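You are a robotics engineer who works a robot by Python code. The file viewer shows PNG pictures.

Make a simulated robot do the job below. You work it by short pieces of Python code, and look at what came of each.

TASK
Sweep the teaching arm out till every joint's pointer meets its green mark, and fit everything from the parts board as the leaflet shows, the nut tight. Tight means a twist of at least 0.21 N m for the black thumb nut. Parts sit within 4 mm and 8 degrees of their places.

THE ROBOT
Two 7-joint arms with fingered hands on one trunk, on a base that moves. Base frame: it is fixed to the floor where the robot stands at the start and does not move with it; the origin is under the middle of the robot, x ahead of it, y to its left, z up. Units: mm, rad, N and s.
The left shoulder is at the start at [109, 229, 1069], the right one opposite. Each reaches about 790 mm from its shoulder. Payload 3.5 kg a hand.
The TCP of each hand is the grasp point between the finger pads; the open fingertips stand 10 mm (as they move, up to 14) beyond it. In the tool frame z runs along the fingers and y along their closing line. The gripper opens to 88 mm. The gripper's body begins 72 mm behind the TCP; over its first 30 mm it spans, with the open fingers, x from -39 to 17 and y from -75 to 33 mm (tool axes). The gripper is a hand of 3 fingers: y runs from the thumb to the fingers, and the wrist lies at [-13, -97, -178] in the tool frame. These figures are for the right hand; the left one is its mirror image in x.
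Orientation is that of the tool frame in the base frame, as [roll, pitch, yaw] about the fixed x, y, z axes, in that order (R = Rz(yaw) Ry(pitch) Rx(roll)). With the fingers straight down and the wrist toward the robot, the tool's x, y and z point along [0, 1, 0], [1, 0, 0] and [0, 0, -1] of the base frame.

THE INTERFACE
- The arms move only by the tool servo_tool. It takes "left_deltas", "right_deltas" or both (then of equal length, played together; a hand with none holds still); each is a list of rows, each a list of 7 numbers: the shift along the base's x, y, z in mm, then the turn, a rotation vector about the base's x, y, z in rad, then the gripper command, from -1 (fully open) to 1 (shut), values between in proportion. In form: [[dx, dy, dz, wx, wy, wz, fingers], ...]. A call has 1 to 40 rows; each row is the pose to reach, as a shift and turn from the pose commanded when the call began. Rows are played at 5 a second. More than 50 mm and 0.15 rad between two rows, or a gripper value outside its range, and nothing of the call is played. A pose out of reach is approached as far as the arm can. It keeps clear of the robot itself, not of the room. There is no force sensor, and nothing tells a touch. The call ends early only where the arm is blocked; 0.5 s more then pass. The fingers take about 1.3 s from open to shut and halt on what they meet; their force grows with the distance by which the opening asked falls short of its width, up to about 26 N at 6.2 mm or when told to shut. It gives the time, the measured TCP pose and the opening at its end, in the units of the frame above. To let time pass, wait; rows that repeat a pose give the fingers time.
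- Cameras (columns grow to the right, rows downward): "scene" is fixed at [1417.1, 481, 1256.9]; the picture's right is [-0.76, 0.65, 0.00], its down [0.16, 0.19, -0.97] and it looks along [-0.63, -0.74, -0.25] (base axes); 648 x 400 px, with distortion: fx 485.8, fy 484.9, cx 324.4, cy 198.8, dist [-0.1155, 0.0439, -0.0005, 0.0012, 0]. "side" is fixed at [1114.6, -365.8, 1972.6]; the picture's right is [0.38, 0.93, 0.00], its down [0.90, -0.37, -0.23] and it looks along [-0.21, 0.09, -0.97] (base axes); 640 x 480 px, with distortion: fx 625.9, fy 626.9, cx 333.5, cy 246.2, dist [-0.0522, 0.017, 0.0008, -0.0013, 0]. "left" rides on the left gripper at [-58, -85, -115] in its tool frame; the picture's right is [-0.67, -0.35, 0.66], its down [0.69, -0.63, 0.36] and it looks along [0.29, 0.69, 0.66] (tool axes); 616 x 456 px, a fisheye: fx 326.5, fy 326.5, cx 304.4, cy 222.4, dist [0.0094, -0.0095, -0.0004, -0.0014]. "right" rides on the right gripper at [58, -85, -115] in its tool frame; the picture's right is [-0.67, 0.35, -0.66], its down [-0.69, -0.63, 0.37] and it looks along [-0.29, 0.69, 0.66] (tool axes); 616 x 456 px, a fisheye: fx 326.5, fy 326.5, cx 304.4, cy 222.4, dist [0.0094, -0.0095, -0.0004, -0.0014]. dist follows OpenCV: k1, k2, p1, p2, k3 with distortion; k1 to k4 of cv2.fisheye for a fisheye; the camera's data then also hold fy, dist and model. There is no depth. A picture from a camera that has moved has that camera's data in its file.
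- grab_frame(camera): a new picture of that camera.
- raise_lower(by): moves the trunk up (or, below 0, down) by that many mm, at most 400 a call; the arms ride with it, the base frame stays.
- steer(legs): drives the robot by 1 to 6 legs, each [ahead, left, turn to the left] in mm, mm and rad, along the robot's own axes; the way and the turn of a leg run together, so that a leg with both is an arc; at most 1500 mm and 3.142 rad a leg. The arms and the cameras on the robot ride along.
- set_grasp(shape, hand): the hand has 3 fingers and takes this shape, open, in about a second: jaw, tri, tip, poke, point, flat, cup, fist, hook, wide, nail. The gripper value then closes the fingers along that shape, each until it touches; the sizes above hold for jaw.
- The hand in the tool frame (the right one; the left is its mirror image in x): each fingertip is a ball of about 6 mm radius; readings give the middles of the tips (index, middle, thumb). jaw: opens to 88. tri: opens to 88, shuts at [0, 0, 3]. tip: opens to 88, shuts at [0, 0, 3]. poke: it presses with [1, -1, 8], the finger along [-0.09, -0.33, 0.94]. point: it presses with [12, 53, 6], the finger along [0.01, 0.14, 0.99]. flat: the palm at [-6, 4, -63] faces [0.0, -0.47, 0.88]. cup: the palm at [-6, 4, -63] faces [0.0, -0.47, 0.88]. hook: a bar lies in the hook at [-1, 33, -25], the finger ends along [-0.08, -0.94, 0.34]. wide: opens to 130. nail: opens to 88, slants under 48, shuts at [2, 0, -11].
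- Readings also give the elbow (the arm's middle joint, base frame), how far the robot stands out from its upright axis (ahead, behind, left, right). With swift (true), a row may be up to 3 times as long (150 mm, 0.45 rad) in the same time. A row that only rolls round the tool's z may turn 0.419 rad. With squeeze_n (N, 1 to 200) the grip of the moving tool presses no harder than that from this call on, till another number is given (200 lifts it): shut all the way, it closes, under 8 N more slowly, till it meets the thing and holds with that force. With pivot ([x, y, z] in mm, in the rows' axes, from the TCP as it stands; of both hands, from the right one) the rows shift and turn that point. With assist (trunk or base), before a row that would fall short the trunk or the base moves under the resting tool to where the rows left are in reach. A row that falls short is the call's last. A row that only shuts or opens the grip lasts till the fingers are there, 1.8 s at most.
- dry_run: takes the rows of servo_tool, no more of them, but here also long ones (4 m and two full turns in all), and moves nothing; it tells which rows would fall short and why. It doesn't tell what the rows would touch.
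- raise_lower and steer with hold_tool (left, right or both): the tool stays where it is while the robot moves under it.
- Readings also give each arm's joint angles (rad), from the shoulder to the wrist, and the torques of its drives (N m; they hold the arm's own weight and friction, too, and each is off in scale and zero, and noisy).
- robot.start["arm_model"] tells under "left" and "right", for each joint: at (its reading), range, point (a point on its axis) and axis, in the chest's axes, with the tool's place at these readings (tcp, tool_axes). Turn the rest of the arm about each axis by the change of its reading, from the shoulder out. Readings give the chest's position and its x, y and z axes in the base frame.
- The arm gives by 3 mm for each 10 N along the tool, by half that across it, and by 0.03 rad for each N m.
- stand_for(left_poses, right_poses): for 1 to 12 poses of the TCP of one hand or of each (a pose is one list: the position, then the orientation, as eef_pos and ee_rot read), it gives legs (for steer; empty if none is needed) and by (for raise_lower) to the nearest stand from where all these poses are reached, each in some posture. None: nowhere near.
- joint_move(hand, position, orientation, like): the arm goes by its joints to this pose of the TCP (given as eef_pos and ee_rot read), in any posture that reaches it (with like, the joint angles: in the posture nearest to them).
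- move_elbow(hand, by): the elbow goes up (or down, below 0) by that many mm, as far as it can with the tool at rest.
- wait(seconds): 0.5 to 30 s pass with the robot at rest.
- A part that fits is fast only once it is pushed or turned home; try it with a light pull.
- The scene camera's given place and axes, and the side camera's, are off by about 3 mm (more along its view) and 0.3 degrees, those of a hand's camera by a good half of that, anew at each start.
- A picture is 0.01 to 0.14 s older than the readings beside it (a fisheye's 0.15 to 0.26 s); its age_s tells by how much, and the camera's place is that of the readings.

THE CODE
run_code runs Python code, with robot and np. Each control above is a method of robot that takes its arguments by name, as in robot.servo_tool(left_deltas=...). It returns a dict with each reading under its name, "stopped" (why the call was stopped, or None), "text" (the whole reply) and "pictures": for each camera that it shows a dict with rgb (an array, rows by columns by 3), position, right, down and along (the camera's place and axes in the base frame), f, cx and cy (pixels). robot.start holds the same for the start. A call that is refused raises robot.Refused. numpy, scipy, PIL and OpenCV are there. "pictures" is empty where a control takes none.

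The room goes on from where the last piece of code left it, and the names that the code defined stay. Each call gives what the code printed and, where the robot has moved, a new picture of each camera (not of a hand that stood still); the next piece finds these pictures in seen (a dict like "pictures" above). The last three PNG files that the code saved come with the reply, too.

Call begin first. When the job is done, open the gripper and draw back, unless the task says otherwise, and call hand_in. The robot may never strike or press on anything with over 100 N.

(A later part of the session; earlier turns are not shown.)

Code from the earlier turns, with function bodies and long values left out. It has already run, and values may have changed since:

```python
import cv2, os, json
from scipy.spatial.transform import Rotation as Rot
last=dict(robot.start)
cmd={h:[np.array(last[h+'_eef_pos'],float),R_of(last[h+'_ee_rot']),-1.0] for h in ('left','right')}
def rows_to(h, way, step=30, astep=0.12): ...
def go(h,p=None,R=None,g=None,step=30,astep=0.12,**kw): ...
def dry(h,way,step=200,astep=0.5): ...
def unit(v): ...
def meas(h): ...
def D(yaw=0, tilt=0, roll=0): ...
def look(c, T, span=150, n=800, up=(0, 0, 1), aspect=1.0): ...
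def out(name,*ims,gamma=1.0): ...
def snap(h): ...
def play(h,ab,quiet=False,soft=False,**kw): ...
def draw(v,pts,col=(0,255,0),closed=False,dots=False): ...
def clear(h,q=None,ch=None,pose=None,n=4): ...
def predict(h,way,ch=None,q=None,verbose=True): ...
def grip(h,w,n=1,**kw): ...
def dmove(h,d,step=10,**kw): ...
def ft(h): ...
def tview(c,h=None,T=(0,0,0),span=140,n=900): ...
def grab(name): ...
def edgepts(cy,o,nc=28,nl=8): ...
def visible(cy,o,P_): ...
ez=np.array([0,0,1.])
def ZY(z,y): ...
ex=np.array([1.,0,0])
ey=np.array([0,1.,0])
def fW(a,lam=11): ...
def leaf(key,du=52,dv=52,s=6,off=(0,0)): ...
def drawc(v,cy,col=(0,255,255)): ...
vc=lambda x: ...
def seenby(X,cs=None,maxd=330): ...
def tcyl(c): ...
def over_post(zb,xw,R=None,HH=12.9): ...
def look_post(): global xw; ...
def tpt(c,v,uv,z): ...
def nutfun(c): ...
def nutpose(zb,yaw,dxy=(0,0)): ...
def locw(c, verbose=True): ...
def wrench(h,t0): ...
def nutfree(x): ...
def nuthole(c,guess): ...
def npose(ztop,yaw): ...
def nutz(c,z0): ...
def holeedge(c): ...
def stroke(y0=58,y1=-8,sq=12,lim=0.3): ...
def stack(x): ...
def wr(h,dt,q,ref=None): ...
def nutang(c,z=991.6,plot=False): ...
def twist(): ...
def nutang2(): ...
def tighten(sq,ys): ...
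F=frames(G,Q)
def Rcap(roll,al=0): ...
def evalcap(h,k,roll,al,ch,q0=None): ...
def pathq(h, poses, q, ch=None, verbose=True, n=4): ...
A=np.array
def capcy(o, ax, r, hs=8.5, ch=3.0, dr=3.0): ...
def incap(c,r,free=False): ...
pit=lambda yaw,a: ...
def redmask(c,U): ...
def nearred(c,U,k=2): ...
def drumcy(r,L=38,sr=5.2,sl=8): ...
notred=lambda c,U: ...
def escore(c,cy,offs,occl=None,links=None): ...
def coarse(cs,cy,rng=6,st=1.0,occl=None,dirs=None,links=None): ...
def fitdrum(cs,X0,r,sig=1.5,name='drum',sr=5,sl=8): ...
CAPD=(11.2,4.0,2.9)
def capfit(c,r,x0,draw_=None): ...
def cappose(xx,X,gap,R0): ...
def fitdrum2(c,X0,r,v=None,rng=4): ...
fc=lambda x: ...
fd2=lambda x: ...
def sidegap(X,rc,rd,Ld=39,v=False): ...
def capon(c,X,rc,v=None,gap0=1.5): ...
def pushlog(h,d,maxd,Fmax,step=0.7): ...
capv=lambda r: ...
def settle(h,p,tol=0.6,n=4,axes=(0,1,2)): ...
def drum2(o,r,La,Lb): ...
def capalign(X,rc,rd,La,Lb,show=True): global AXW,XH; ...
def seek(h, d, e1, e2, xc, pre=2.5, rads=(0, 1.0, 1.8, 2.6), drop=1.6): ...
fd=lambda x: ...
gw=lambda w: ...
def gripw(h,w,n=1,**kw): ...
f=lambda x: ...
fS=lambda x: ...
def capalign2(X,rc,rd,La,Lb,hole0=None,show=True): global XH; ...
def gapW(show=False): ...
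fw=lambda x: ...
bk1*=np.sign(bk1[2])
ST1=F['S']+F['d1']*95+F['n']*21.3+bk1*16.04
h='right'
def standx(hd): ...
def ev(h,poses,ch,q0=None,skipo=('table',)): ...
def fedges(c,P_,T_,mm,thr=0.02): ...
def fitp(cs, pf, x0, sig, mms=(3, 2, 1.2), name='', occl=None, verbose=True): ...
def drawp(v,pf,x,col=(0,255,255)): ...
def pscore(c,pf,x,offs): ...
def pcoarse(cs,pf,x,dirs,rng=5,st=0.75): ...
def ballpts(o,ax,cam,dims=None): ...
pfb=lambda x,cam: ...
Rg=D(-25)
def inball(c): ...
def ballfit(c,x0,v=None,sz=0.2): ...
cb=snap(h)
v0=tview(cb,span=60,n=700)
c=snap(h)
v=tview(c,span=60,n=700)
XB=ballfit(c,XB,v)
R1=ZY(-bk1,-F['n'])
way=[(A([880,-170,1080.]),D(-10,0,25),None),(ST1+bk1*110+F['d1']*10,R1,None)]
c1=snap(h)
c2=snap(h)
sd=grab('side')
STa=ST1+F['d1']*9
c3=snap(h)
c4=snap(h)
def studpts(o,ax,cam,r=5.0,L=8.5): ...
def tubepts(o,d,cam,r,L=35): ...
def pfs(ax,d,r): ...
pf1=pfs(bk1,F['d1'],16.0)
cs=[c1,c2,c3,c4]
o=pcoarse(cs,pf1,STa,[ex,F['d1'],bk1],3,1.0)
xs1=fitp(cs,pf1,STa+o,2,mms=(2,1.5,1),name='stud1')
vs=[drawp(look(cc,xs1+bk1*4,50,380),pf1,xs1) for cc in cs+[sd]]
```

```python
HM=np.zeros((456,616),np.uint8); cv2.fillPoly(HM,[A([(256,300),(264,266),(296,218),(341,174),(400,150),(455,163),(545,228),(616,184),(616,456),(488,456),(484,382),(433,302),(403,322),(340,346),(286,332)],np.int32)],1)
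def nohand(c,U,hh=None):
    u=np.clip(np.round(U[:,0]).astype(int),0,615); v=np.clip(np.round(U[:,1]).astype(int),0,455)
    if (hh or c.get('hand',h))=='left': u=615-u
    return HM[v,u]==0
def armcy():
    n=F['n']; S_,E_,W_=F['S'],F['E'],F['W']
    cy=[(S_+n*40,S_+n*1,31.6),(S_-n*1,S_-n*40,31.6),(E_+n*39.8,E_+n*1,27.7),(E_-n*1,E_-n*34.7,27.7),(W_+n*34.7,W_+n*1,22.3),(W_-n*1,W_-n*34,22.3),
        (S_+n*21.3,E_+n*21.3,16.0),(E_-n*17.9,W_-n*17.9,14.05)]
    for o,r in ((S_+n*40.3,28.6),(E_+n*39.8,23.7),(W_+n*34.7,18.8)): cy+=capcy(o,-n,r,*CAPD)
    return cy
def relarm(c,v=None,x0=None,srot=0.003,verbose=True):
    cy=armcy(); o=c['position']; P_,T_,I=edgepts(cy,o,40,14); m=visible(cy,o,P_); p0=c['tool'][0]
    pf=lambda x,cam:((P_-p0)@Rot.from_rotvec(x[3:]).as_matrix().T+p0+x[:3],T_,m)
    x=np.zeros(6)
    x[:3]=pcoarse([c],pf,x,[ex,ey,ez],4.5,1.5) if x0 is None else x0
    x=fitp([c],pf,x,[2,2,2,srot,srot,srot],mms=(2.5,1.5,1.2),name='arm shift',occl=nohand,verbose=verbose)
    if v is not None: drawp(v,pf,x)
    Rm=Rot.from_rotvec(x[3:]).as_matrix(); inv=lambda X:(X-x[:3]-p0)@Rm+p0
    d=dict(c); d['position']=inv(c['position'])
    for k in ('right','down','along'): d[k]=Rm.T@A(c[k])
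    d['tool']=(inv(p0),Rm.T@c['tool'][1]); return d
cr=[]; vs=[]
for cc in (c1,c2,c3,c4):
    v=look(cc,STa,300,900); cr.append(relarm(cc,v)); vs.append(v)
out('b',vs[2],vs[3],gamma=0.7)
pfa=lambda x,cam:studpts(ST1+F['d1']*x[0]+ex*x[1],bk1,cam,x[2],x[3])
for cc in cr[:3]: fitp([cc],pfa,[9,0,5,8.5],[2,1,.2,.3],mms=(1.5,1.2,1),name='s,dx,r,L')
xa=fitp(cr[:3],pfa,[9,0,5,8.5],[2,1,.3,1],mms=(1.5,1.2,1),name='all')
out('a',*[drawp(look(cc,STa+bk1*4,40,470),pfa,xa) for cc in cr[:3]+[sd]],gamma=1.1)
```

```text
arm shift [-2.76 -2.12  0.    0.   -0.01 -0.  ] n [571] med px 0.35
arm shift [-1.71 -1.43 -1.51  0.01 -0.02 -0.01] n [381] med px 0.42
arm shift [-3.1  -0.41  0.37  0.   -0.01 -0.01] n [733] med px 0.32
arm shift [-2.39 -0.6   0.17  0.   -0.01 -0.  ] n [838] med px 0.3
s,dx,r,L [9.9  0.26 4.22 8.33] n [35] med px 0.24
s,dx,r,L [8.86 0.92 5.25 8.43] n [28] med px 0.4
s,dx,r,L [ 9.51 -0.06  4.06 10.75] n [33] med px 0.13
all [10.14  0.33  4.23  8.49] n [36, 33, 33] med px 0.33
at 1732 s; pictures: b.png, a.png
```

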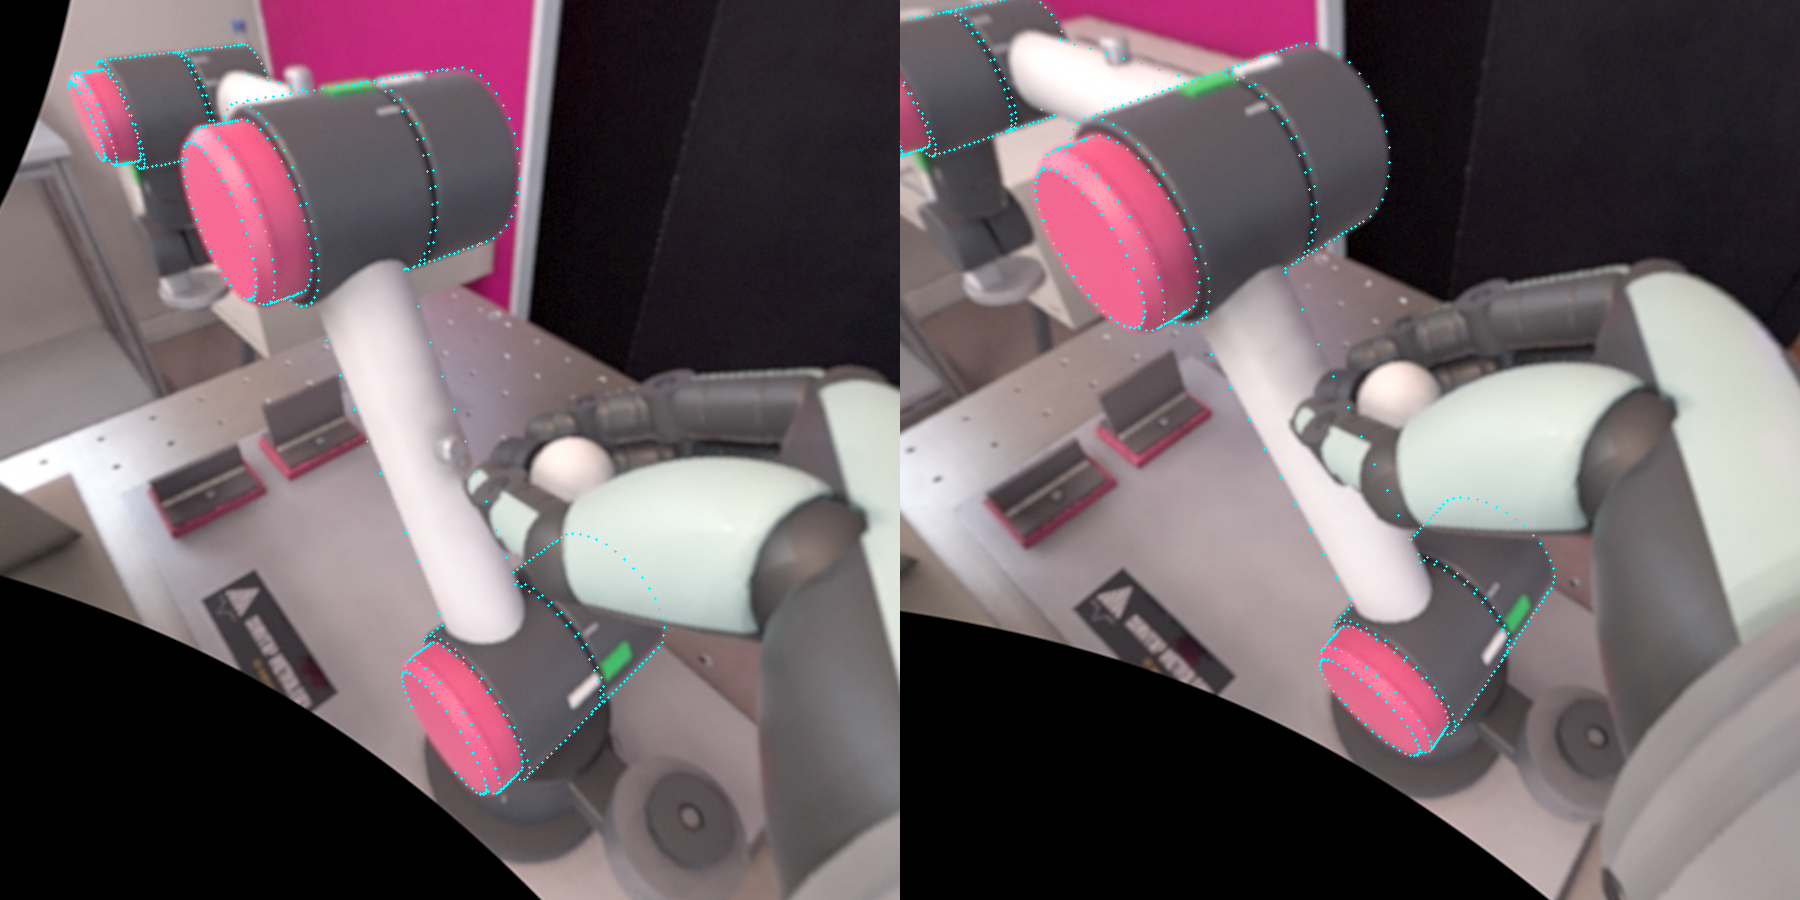

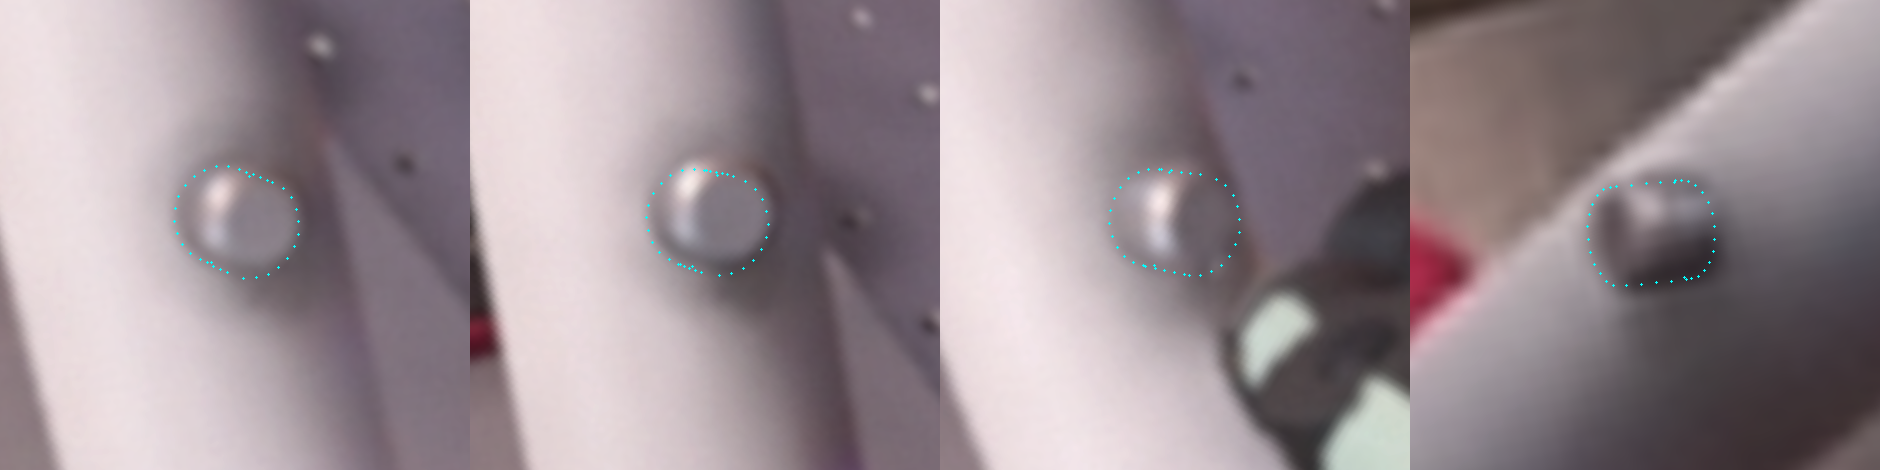

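```python
STU=ST1+F['d1']*9.8+ex*0.3
def ballalign(ST,ax,gap,move=True,name='a'):
    global XB
    c=snap(h); v0=tview(c,span=60,n=600); XB=ballfit(c,XB,v0); v=look(c,ST,260,600); d=relarm(c,v); p,R=d['tool']
    sock=p+R@XB[:3]; bax=R@unit(A([XB[3],XB[4],-1.])); e=ST+ax*(8.5+gap)-sock
    print('socket',sock,'tilt deg',np.degrees(np.cross(bax,ax)).round(1),'need',e,'lateral',e-ax*(e@ax),'along',e@ax)
    out(name,v0,v,look(grab('side'),ST+ax*12,80,600),gamma=0.7); return e,bax
go(h,STU+bk1*36+[-2.5,-0.5,1.5]-R1@[XB[0],XB[1],0],R1,step=10)
e,bax=ballalign(STU,bk1,5)
Rn=Rot.from_rotvec(np.cross(bax,bk1)*0.8).as_matrix()@cmd[h][1]
go(h,cmd[h][0]+e+(cmd[h][1]-Rn)@XB[:3],Rn,step=4)
e,bax=ballalign(STU,bk1,5)
```

```text
right at [ 908.4     7.73 1135.  ] err [-0.07  0.08 -2.18] rerr [ 0.28  0.13 -0.  ] w 8.9 t 1733.1
ball in hand [-1.37 -0.97  9.98 -0.01  0.1 ] n [56] med px 0.29
arm shift [-2.69 -1.44 -0.6   0.   -0.01 -0.  ] n [770] med px 0.39
socket [ 909.96   17.64 1129.79] tilt deg [-0.4 -3.1 -5.2] need [ 0.05  9.41 -6.35] lateral [ 0.03 -0.35 -0.59] along -11.332138807864018
right at [ 906.83   16.54 1129.8 ] err [-0.85 -0.51 -1.09] rerr [ 0.11 -0.15  0.17] w 8.9 t 1734.6
ball in hand [-0.96 -1.52  9.91 -0.03  0.14] n [55] med px 0.33
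arm shift [-2.47 -1.79  0.36  0.   -0.01 -0.  ] n [724] med px 0.4
socket [ 908.97   26.65 1123.57] tilt deg [-1.  -1.8 -3. ] need [ 1.04  0.4  -0.13] lateral [1.04 0.04 0.08] along -0.4142232967613748
at 1735 s; pictures: scene, right, side, a.png
```

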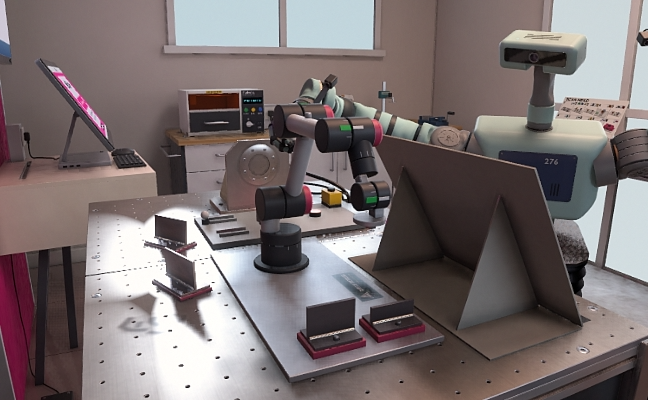

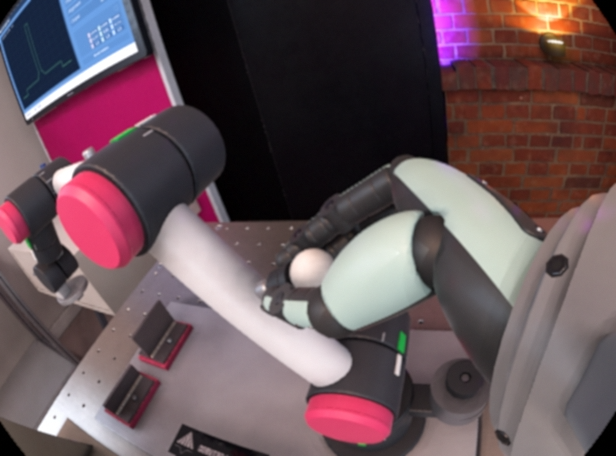

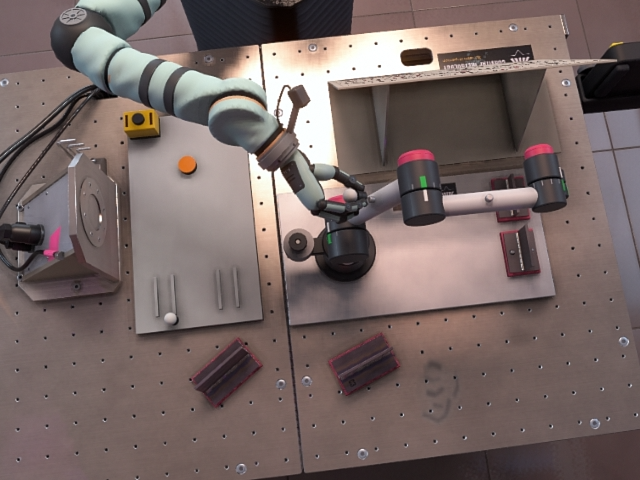

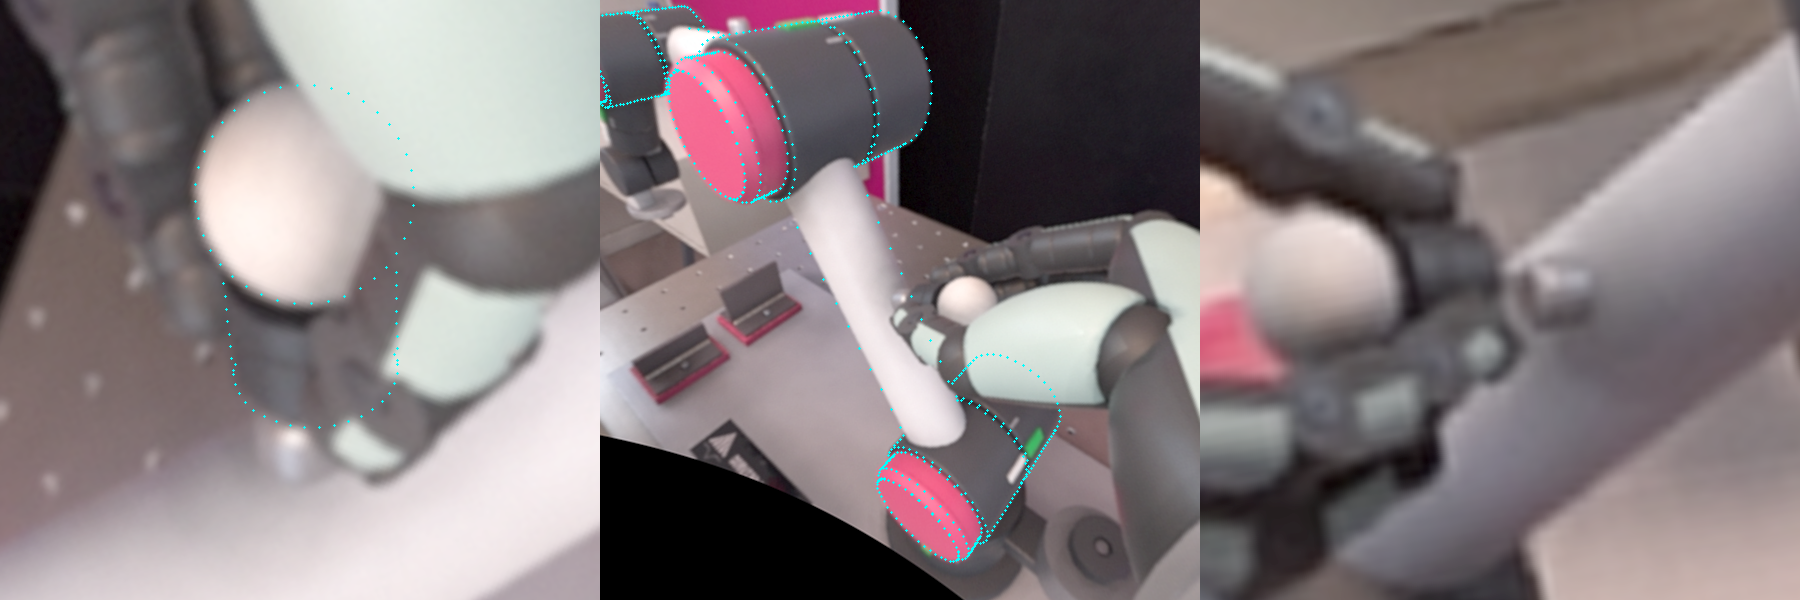

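```python
sd=grab('side'); c=grab(h); d=relarm(c); p,R=d['tool']
v=look(sd,STU+bk1*18,70,900)
pfw=lambda x,cam:ballpts(A(x[:3]),unit(bk1+ex*x[3]+F['d1']*x[4]),cam)
sock=p+R@XB[:3]; bax=R@unit(A([XB[3],XB[4],-1.]))
x0=A([*sock,bax@ex,bax@F['d1']]); print(x0)
drawp(v,pfw,x0); drawp(v,lambda x,cam:studpts(STU,bk1,cam,4.8),None,(255,255,0))
draw(v,A([STU,STU+bk1*45]),(255,0,0))
tips=[p+R@A(t) for t in ([5.4,9,3],[-9.2,8.7,3.5],[0.8,-13.5,2.4])]; draw(v,A(tips),(0,255,0),dots=True)
v2=look(d,STU+bk1*18,70,900); drawp(v2,pfw,x0); drawp(v2,lambda x,cam:studpts(STU,bk1,cam,4.8),None,(255,255,0)); draw(v2,A([STU,STU+bk1*45]),(255,0,0))
out('a',v,v2,gamma=0.7)
```

```text
arm shift [-2.47 -1.85  0.33  0.   -0.01 -0.  ] n [723] med px 0.4
[ 908.97   26.7  1123.6     0.06   -0.02]
at 1735 s; pictures: a.png
```

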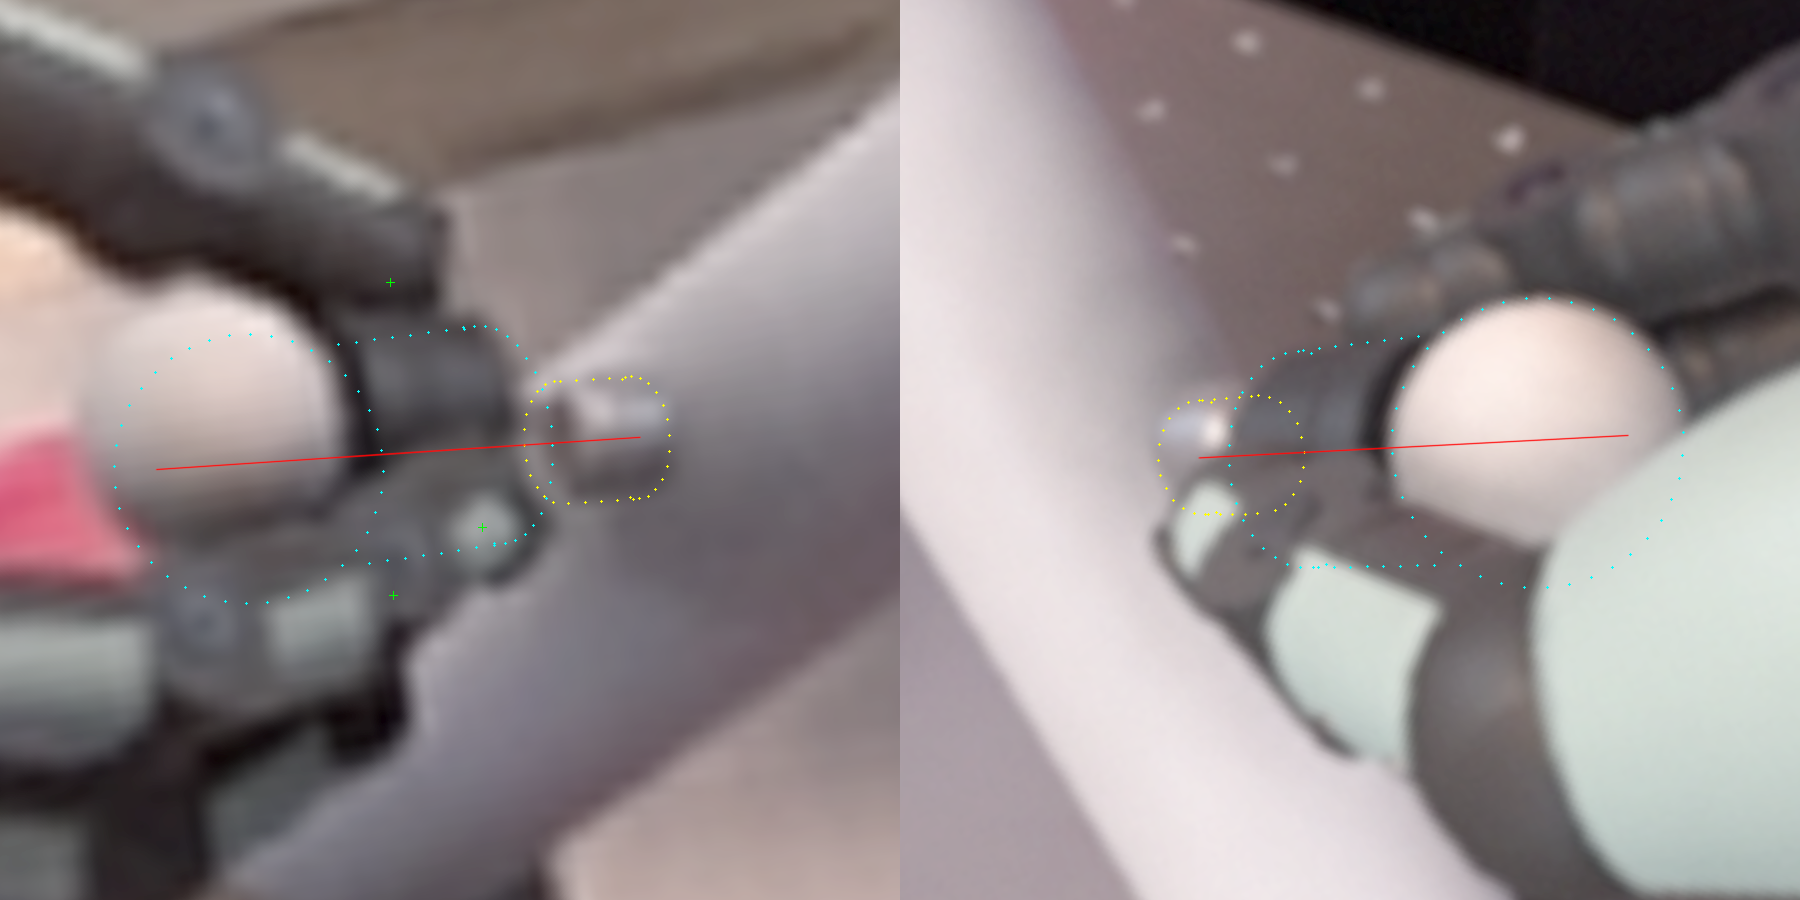

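```python
def pf2(x,cam):
    P_,T_,m=pfw(x,cam)
    if cam[2]>1900:
        ax=unit(bk1+ex*x[3]+F['d1']*x[4]); e=unit(np.cross(ax,cam-x[:3])); e*=-np.sign(e[0]); m=m&((P_-x[:3])@e>-3)
    return P_,T_,m
def occ2(c,U): return np.ones(len(U),bool) if c['position'][2]>1900 else nohand2(c,U)
TH=np.zeros((456,616),np.uint8); cv2.fillPoly(TH,[A([(258,300),(268,289),(290,286),(321,284),(335,262),(370,230),(420,208),(616,208),(616,456),(258,456)],np.int32)],1)
def nohand2(c,U):
    return TH[np.clip(np.round(U[:,1]).astype(int),0,455),np.clip(np.round(U[:,0]).astype(int),0,615)]==0
ray_=unit(sock-d['position']); x1=x0.copy(); x1[:3]-=ray_*3; x1[3]-=0.1
xj=fitp([sd,d],pf2,x1,[3,3,3,.15,.15],mms=(2.5,2,1.5),name='joint',occl=occ2)
axj=unit(bk1+ex*xj[3]+F['d1']*xj[4]); print('in tool',R.T@(xj[:3]-p),R.T@axj); e=STU+bk1*8.5-xj[:3]; print('to stud top: x',e@ex,'d1',e@F['d1'],'along',e@bk1)
v=look(sd,STU+bk1*18,70,900); v2=look(d,STU+bk1*18,70,900)
for vv in (v,v2): drawp(vv,pf2,xj); draw(vv,A([STU,STU+bk1*45]),(255,0,0))
out('a',v,v2,gamma=0.7)
```

```text
joint [ 907.66   24.22 1125.97   -0.04    0.02] n [43, 37] med px 0.16
in tool [-0.21 -2.58  6.47] [ 0.01  0.04 -1.  ]
to stud top: x 2.356051775235642 d1 -0.7430321273929315 along -8.729039668337837
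at 1735 s; pictures: a.png
```

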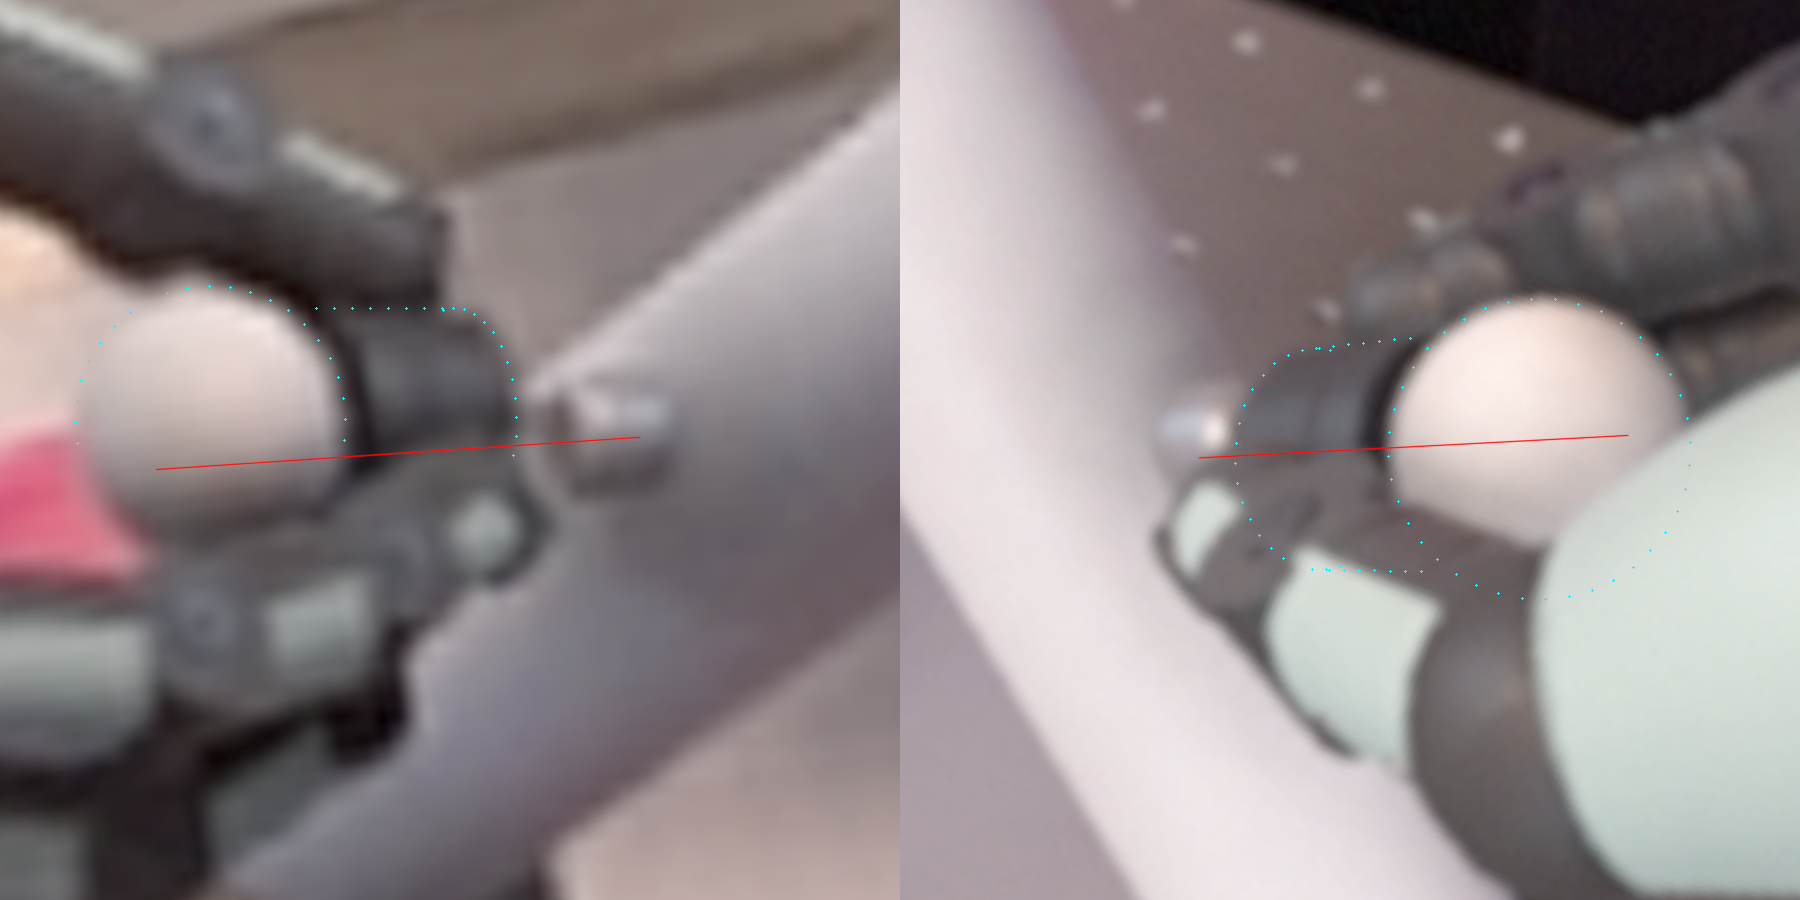

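```python
def balljoint(ST,ax,dt,xg,show=True):
    global pfw
    c=snap(h); d=relarm(c); p,R=d['tool']; sd=grab('side')
    pfw=lambda x,cam:ballpts(A(x[:3]),unit(ax+ex*x[3]+dt*x[4]),cam)
    def pf2(x,cam):
        P_,T_,m=pfw(x,cam)
        if cam[2]>1900:
            a=unit(ax+ex*x[3]+dt*x[4]); e=unit(np.cross(a,cam-x[:3])); e*=-np.sign(e[0]); m=m&((P_-x[:3])@e>-3)
        return P_,T_,m
    a0=R@xg[1]; xj=fitp([sd,d],pf2,[*(p+R@xg[0]),a0@ex,a0@dt],[3,3,3,.1,.1],mms=(2,1.5,1.2),name='joint',occl=occ2)
    axj=unit(ax+ex*xj[3]+dt*xj[4]); xg[0]=R.T@(xj[:3]-p); xg[1]=R.T@axj; e=ST+ax*8.5-xj[:3]
    print('in tool',xg,'to stud top: x %.1f tube %.1f along %.1f'%(e@ex,e@dt,e@ax))
    if show:
        vs=[look(cc,ST+ax*16,70,800) for cc in (sd,d)]
        for vv in vs: drawp(vv,pf2,xj); draw(vv,A([ST,ST+ax*45]),(255,0,0))
        out('a',*vs,gamma=0.7)
    return e,axj
XG=[R.T@(xj[:3]-p),R.T@axj]
Rn=Rot.from_rotvec(np.cross(axj,bk1)).as_matrix()@cmd[h][1]
go(h,cmd[h][0]+e+bk1*3+(cmd[h][1]-Rn)@XG[0],Rn,step=3)
e,axj=balljoint(STU,bk1,F['d1'],XG)
```

```text
right at [ 910.91   21.55 1124.9 ] err [ 0.63 -0.05 -2.27] rerr [-0.07  0.19  0.1 ] w 9.3 t 1735.9
arm shift [-1.54 -1.74 -0.26  0.   -0.01 -0.  ] n [695] med px 0.41
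joint [ 910.31   28.43 1123.27    0.01    0.  ] n [42, 36] med px 0.14
in tool [array([-0.35, -2.9 ,  6.26]), array([ 0.01,  0.05, -1.  ])] to stud top: x -0.3 tube -0.6 along -3.7
at 1736 s; pictures: scene, right, side, a.png
```

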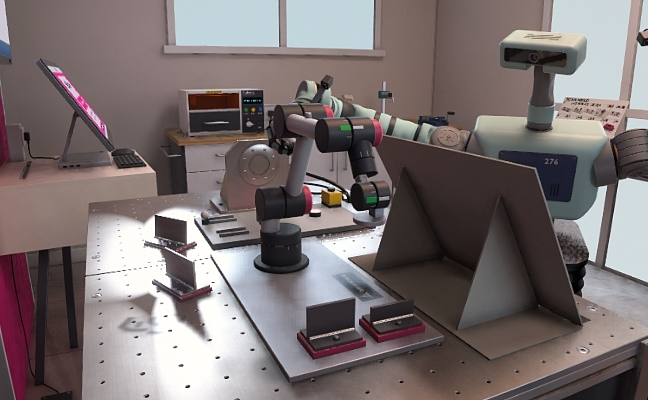

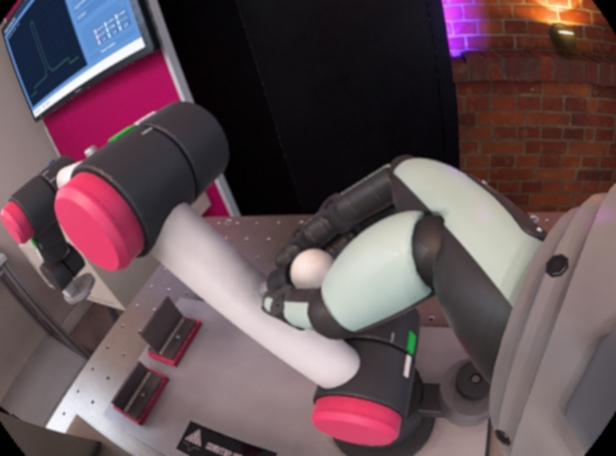

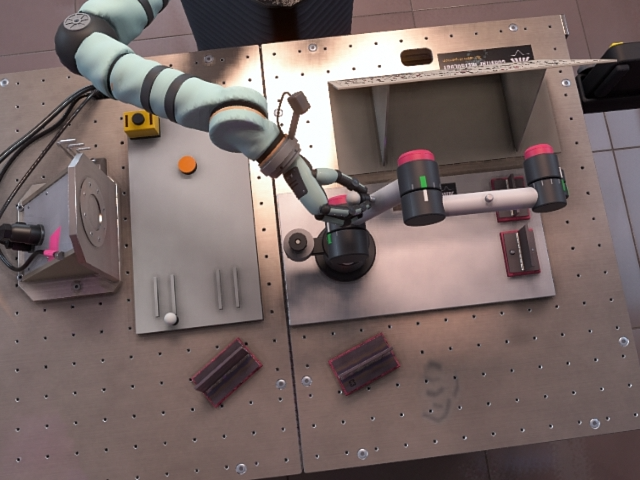

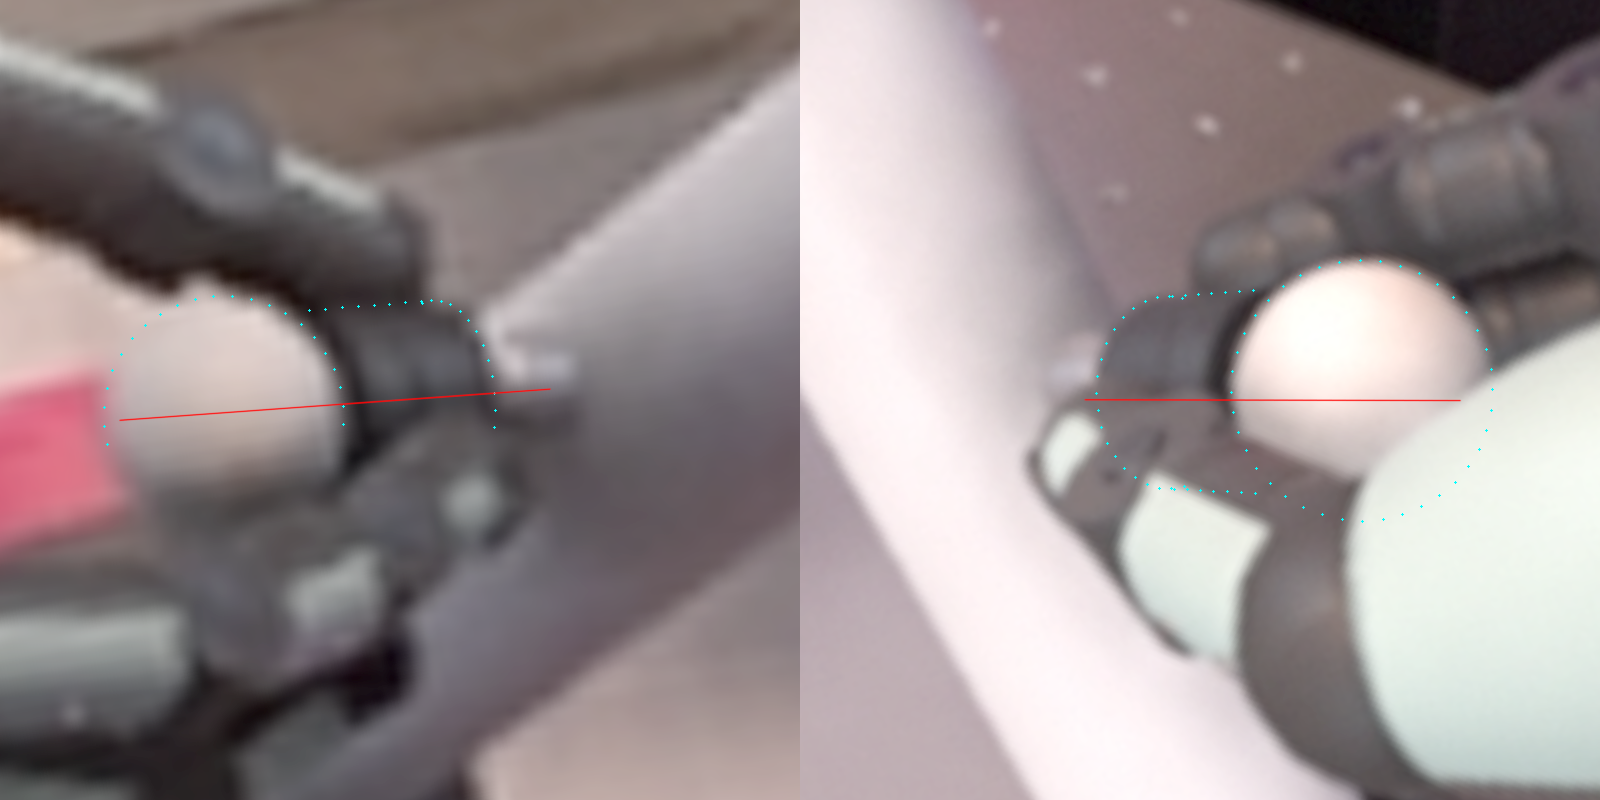

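```python
dmove(h,-0.4*F['d1']-0.2*ex,quiet=True)
t0=pushlog(h,-bk1,16,7,1.0)
e,axj=balljoint(STU,bk1,F['d1'],XG); ft(h)
```

```text
[(1.0, 1.8, 1.0), (2.0, 0.0, 0.5), (3.0, -0.3, 2.9), (4.0, 1.9, 3.4), (5.0, 3.3, 3.4), (6.0, 4.2, 4.2), (7.0, 2.0, 6.7), (8.0, 3.4, 7.2), (9.0, 3.1, 8.5), (10.0, 4.2, 9.1), (11.0, 4.7, 9.4), (12.0, 5.2, 10.0), (13.0, 5.8, 10.4), (14.0, 6.4, 10.8), (15.0, 6.0, 10.9), (16.0, 8.7, 11.4)] at [ 910.79   31.49 1119.6 ]
arm shift [-1.7  -1.81 -1.1   0.01 -0.01 -0.  ] n [717] med px 0.39
joint [ 909.58   38.23 1118.64    0.02    0.01] n [44, 36] med px 0.16
in tool [array([ 1.09, -2.25,  4.9 ]), array([ 0.02,  0.06, -1.  ])] to stud top: x 0.4 tube -1.6 along 7.1
right tips [[5.9, 9.5, 3.3], [-8.8, 8.0, 3.3], [1.7, -12.6, 1.9]] w 10.6 tq [4.97, 5.0, 3.71, 1.59, 0.44, -0.36, -0.24]
at 1744 s; pictures: scene, right, side, a.png
```

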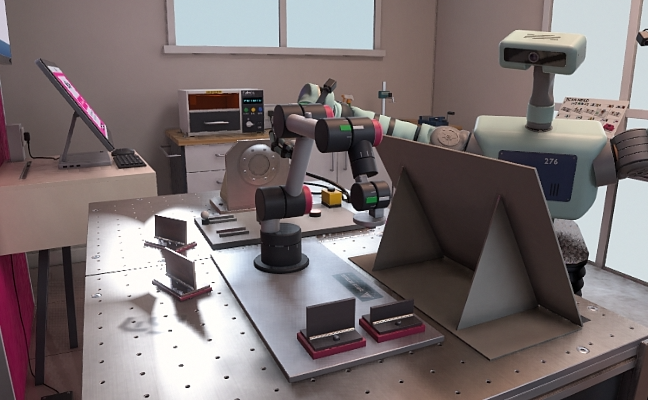

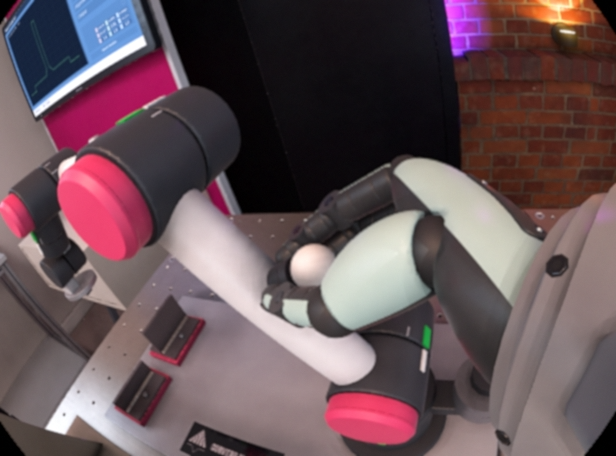

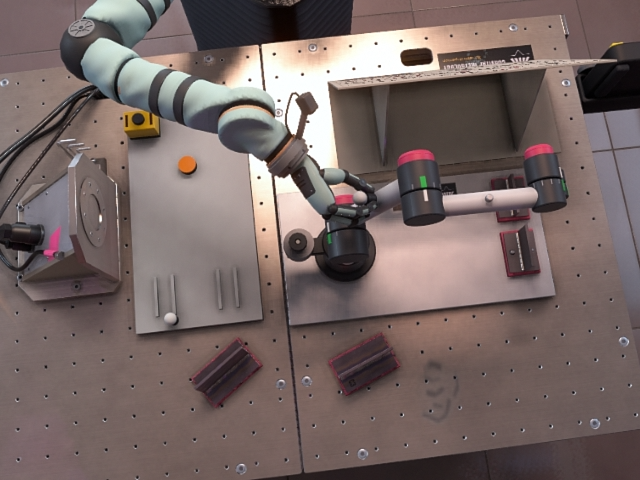

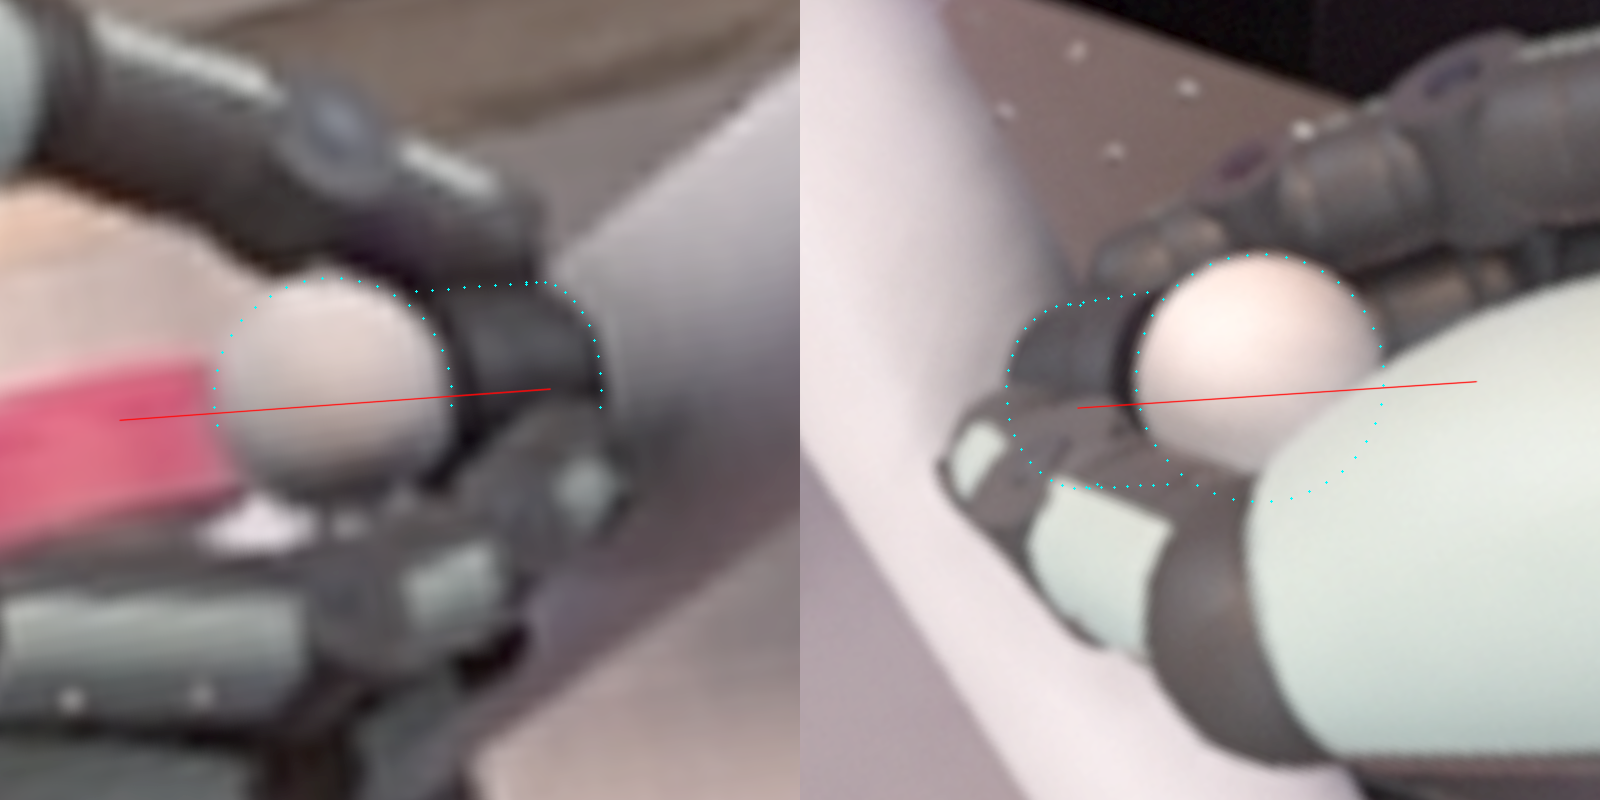

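```python
dmove(h,bk1*3.5,quiet=True); grip(h,36,2)
go(h,cmd[h][0]+bk1*42,step=7)
def ballon(ST,ax,dt,name='a',extra=()):
    c=snap(h); d=relarm(c,verbose=False); sd=grab('side')
    pf=lambda x,cam:ballpts(ST+ax*x[0]+ex*x[1]+dt*x[2],unit(ax+ex*x[3]+dt*x[4]),cam)
    x=fitp([sd,d]+list(extra),pf,[1,0,0,0,0],[3,.7,.7,.05,.05],mms=(2.5,1.5,1.2),name='ball gap,dx,dt,tilts',occl=lambda c,U:np.ones(len(U),bool) if c.get('model')!=d.get('model') else nohand(c,U))
    out(name,*[drawp(look(cc,ST+ax*14,70,700),pf,x) for cc in [sd,d]+list(extra)],gamma=0.8); return x,d
x,d=ballon(STU,bk1,F['d1'],'b')
grip(h,0,1,squeeze_n=14); ft(h)
tp_=STU+bk1*(22.6+x[0]+17.2+4)-R1@[-1.3,-1.0,0]
print(tp_,d['tool'][0],cmd[h][0])
go(h,cmd[h][0]+tp_-d['tool'][0],R1,step=5)
t0=pushlog(h,-bk1,16,15,1.0)
go(h,cmd[h][0]+bk1*28,step=7)
x,d=ballon(STU,bk1,F['d1'])
```

```text
right at [ 910.36   31.89 1119.1 ] err [ 0.26 -0.26 -1.37] rerr [-0.13  0.1   0.12] w 36.7 t 1746.2
right at [ 910.7    -3.99 1140.3 ] err [ 0.65  0.02 -1.53] rerr [-0.13  0.1   0.12] w 36.7 t 1747.8
ball gap,dx,dt,tilts [ 1.41  0.27  0.9  -0.01  0.01] n [76, 52] med px 0.14
right at [ 910.67   -3.89 1140.2 ] err [ 0.62  0.12 -1.63] rerr [-0.13  0.1   0.12] w 0.0 t 1750.4
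right tips [[4.7, 2.9, 4.7], [-8.7, 2.5, 3.2], [0.1, -5.5, 2.9]] w 0.0 tq [6.16, 9.3, 6.32, -1.28, -0.04, 0.37, -0.05]
[ 910.97    0.41 1140.69] [ 912.96   -2.06 1141.11] [ 910.05   -4.01 1141.83]
right at [ 910.71   -1.49 1138.9 ] err [ 2.65  0.05 -2.51] rerr [ 0.17 -0.08  0.21] w 0.0 t 1751.2
[(1.0, 1.6, 1.0), (2.0, -0.1, 1.2), (3.0, 2.0, 3.5), (4.0, 0.1, 2.4), (5.0, 1.5, 2.4), (6.0, 0.7, 3.6), (7.0, 4.3, 3.8), (8.0, 5.5, 3.9), (9.0, 7.3, 3.8), (10.0, 9.1, 3.8), (11.0, 8.5, 4.8), (12.0, 9.2, 7.2), (13.0, 13.6, 5.5), (14.0, 15.1, 5.9)] at [ 906.36    4.66 1137.7 ]
right at [ 907.27  -12.76 1147.4 ] err [-0.77  0.83 -1.13] rerr [-0.06  0.02 -0.09] w 0.0 t 1760.0
ball gap,dx,dt,tilts [ 1.35  0.25  0.77 -0.    0.01] n [77, 59] med px 0.15
at 1761 s; pictures: scene, right, side, b.png, a.png
```

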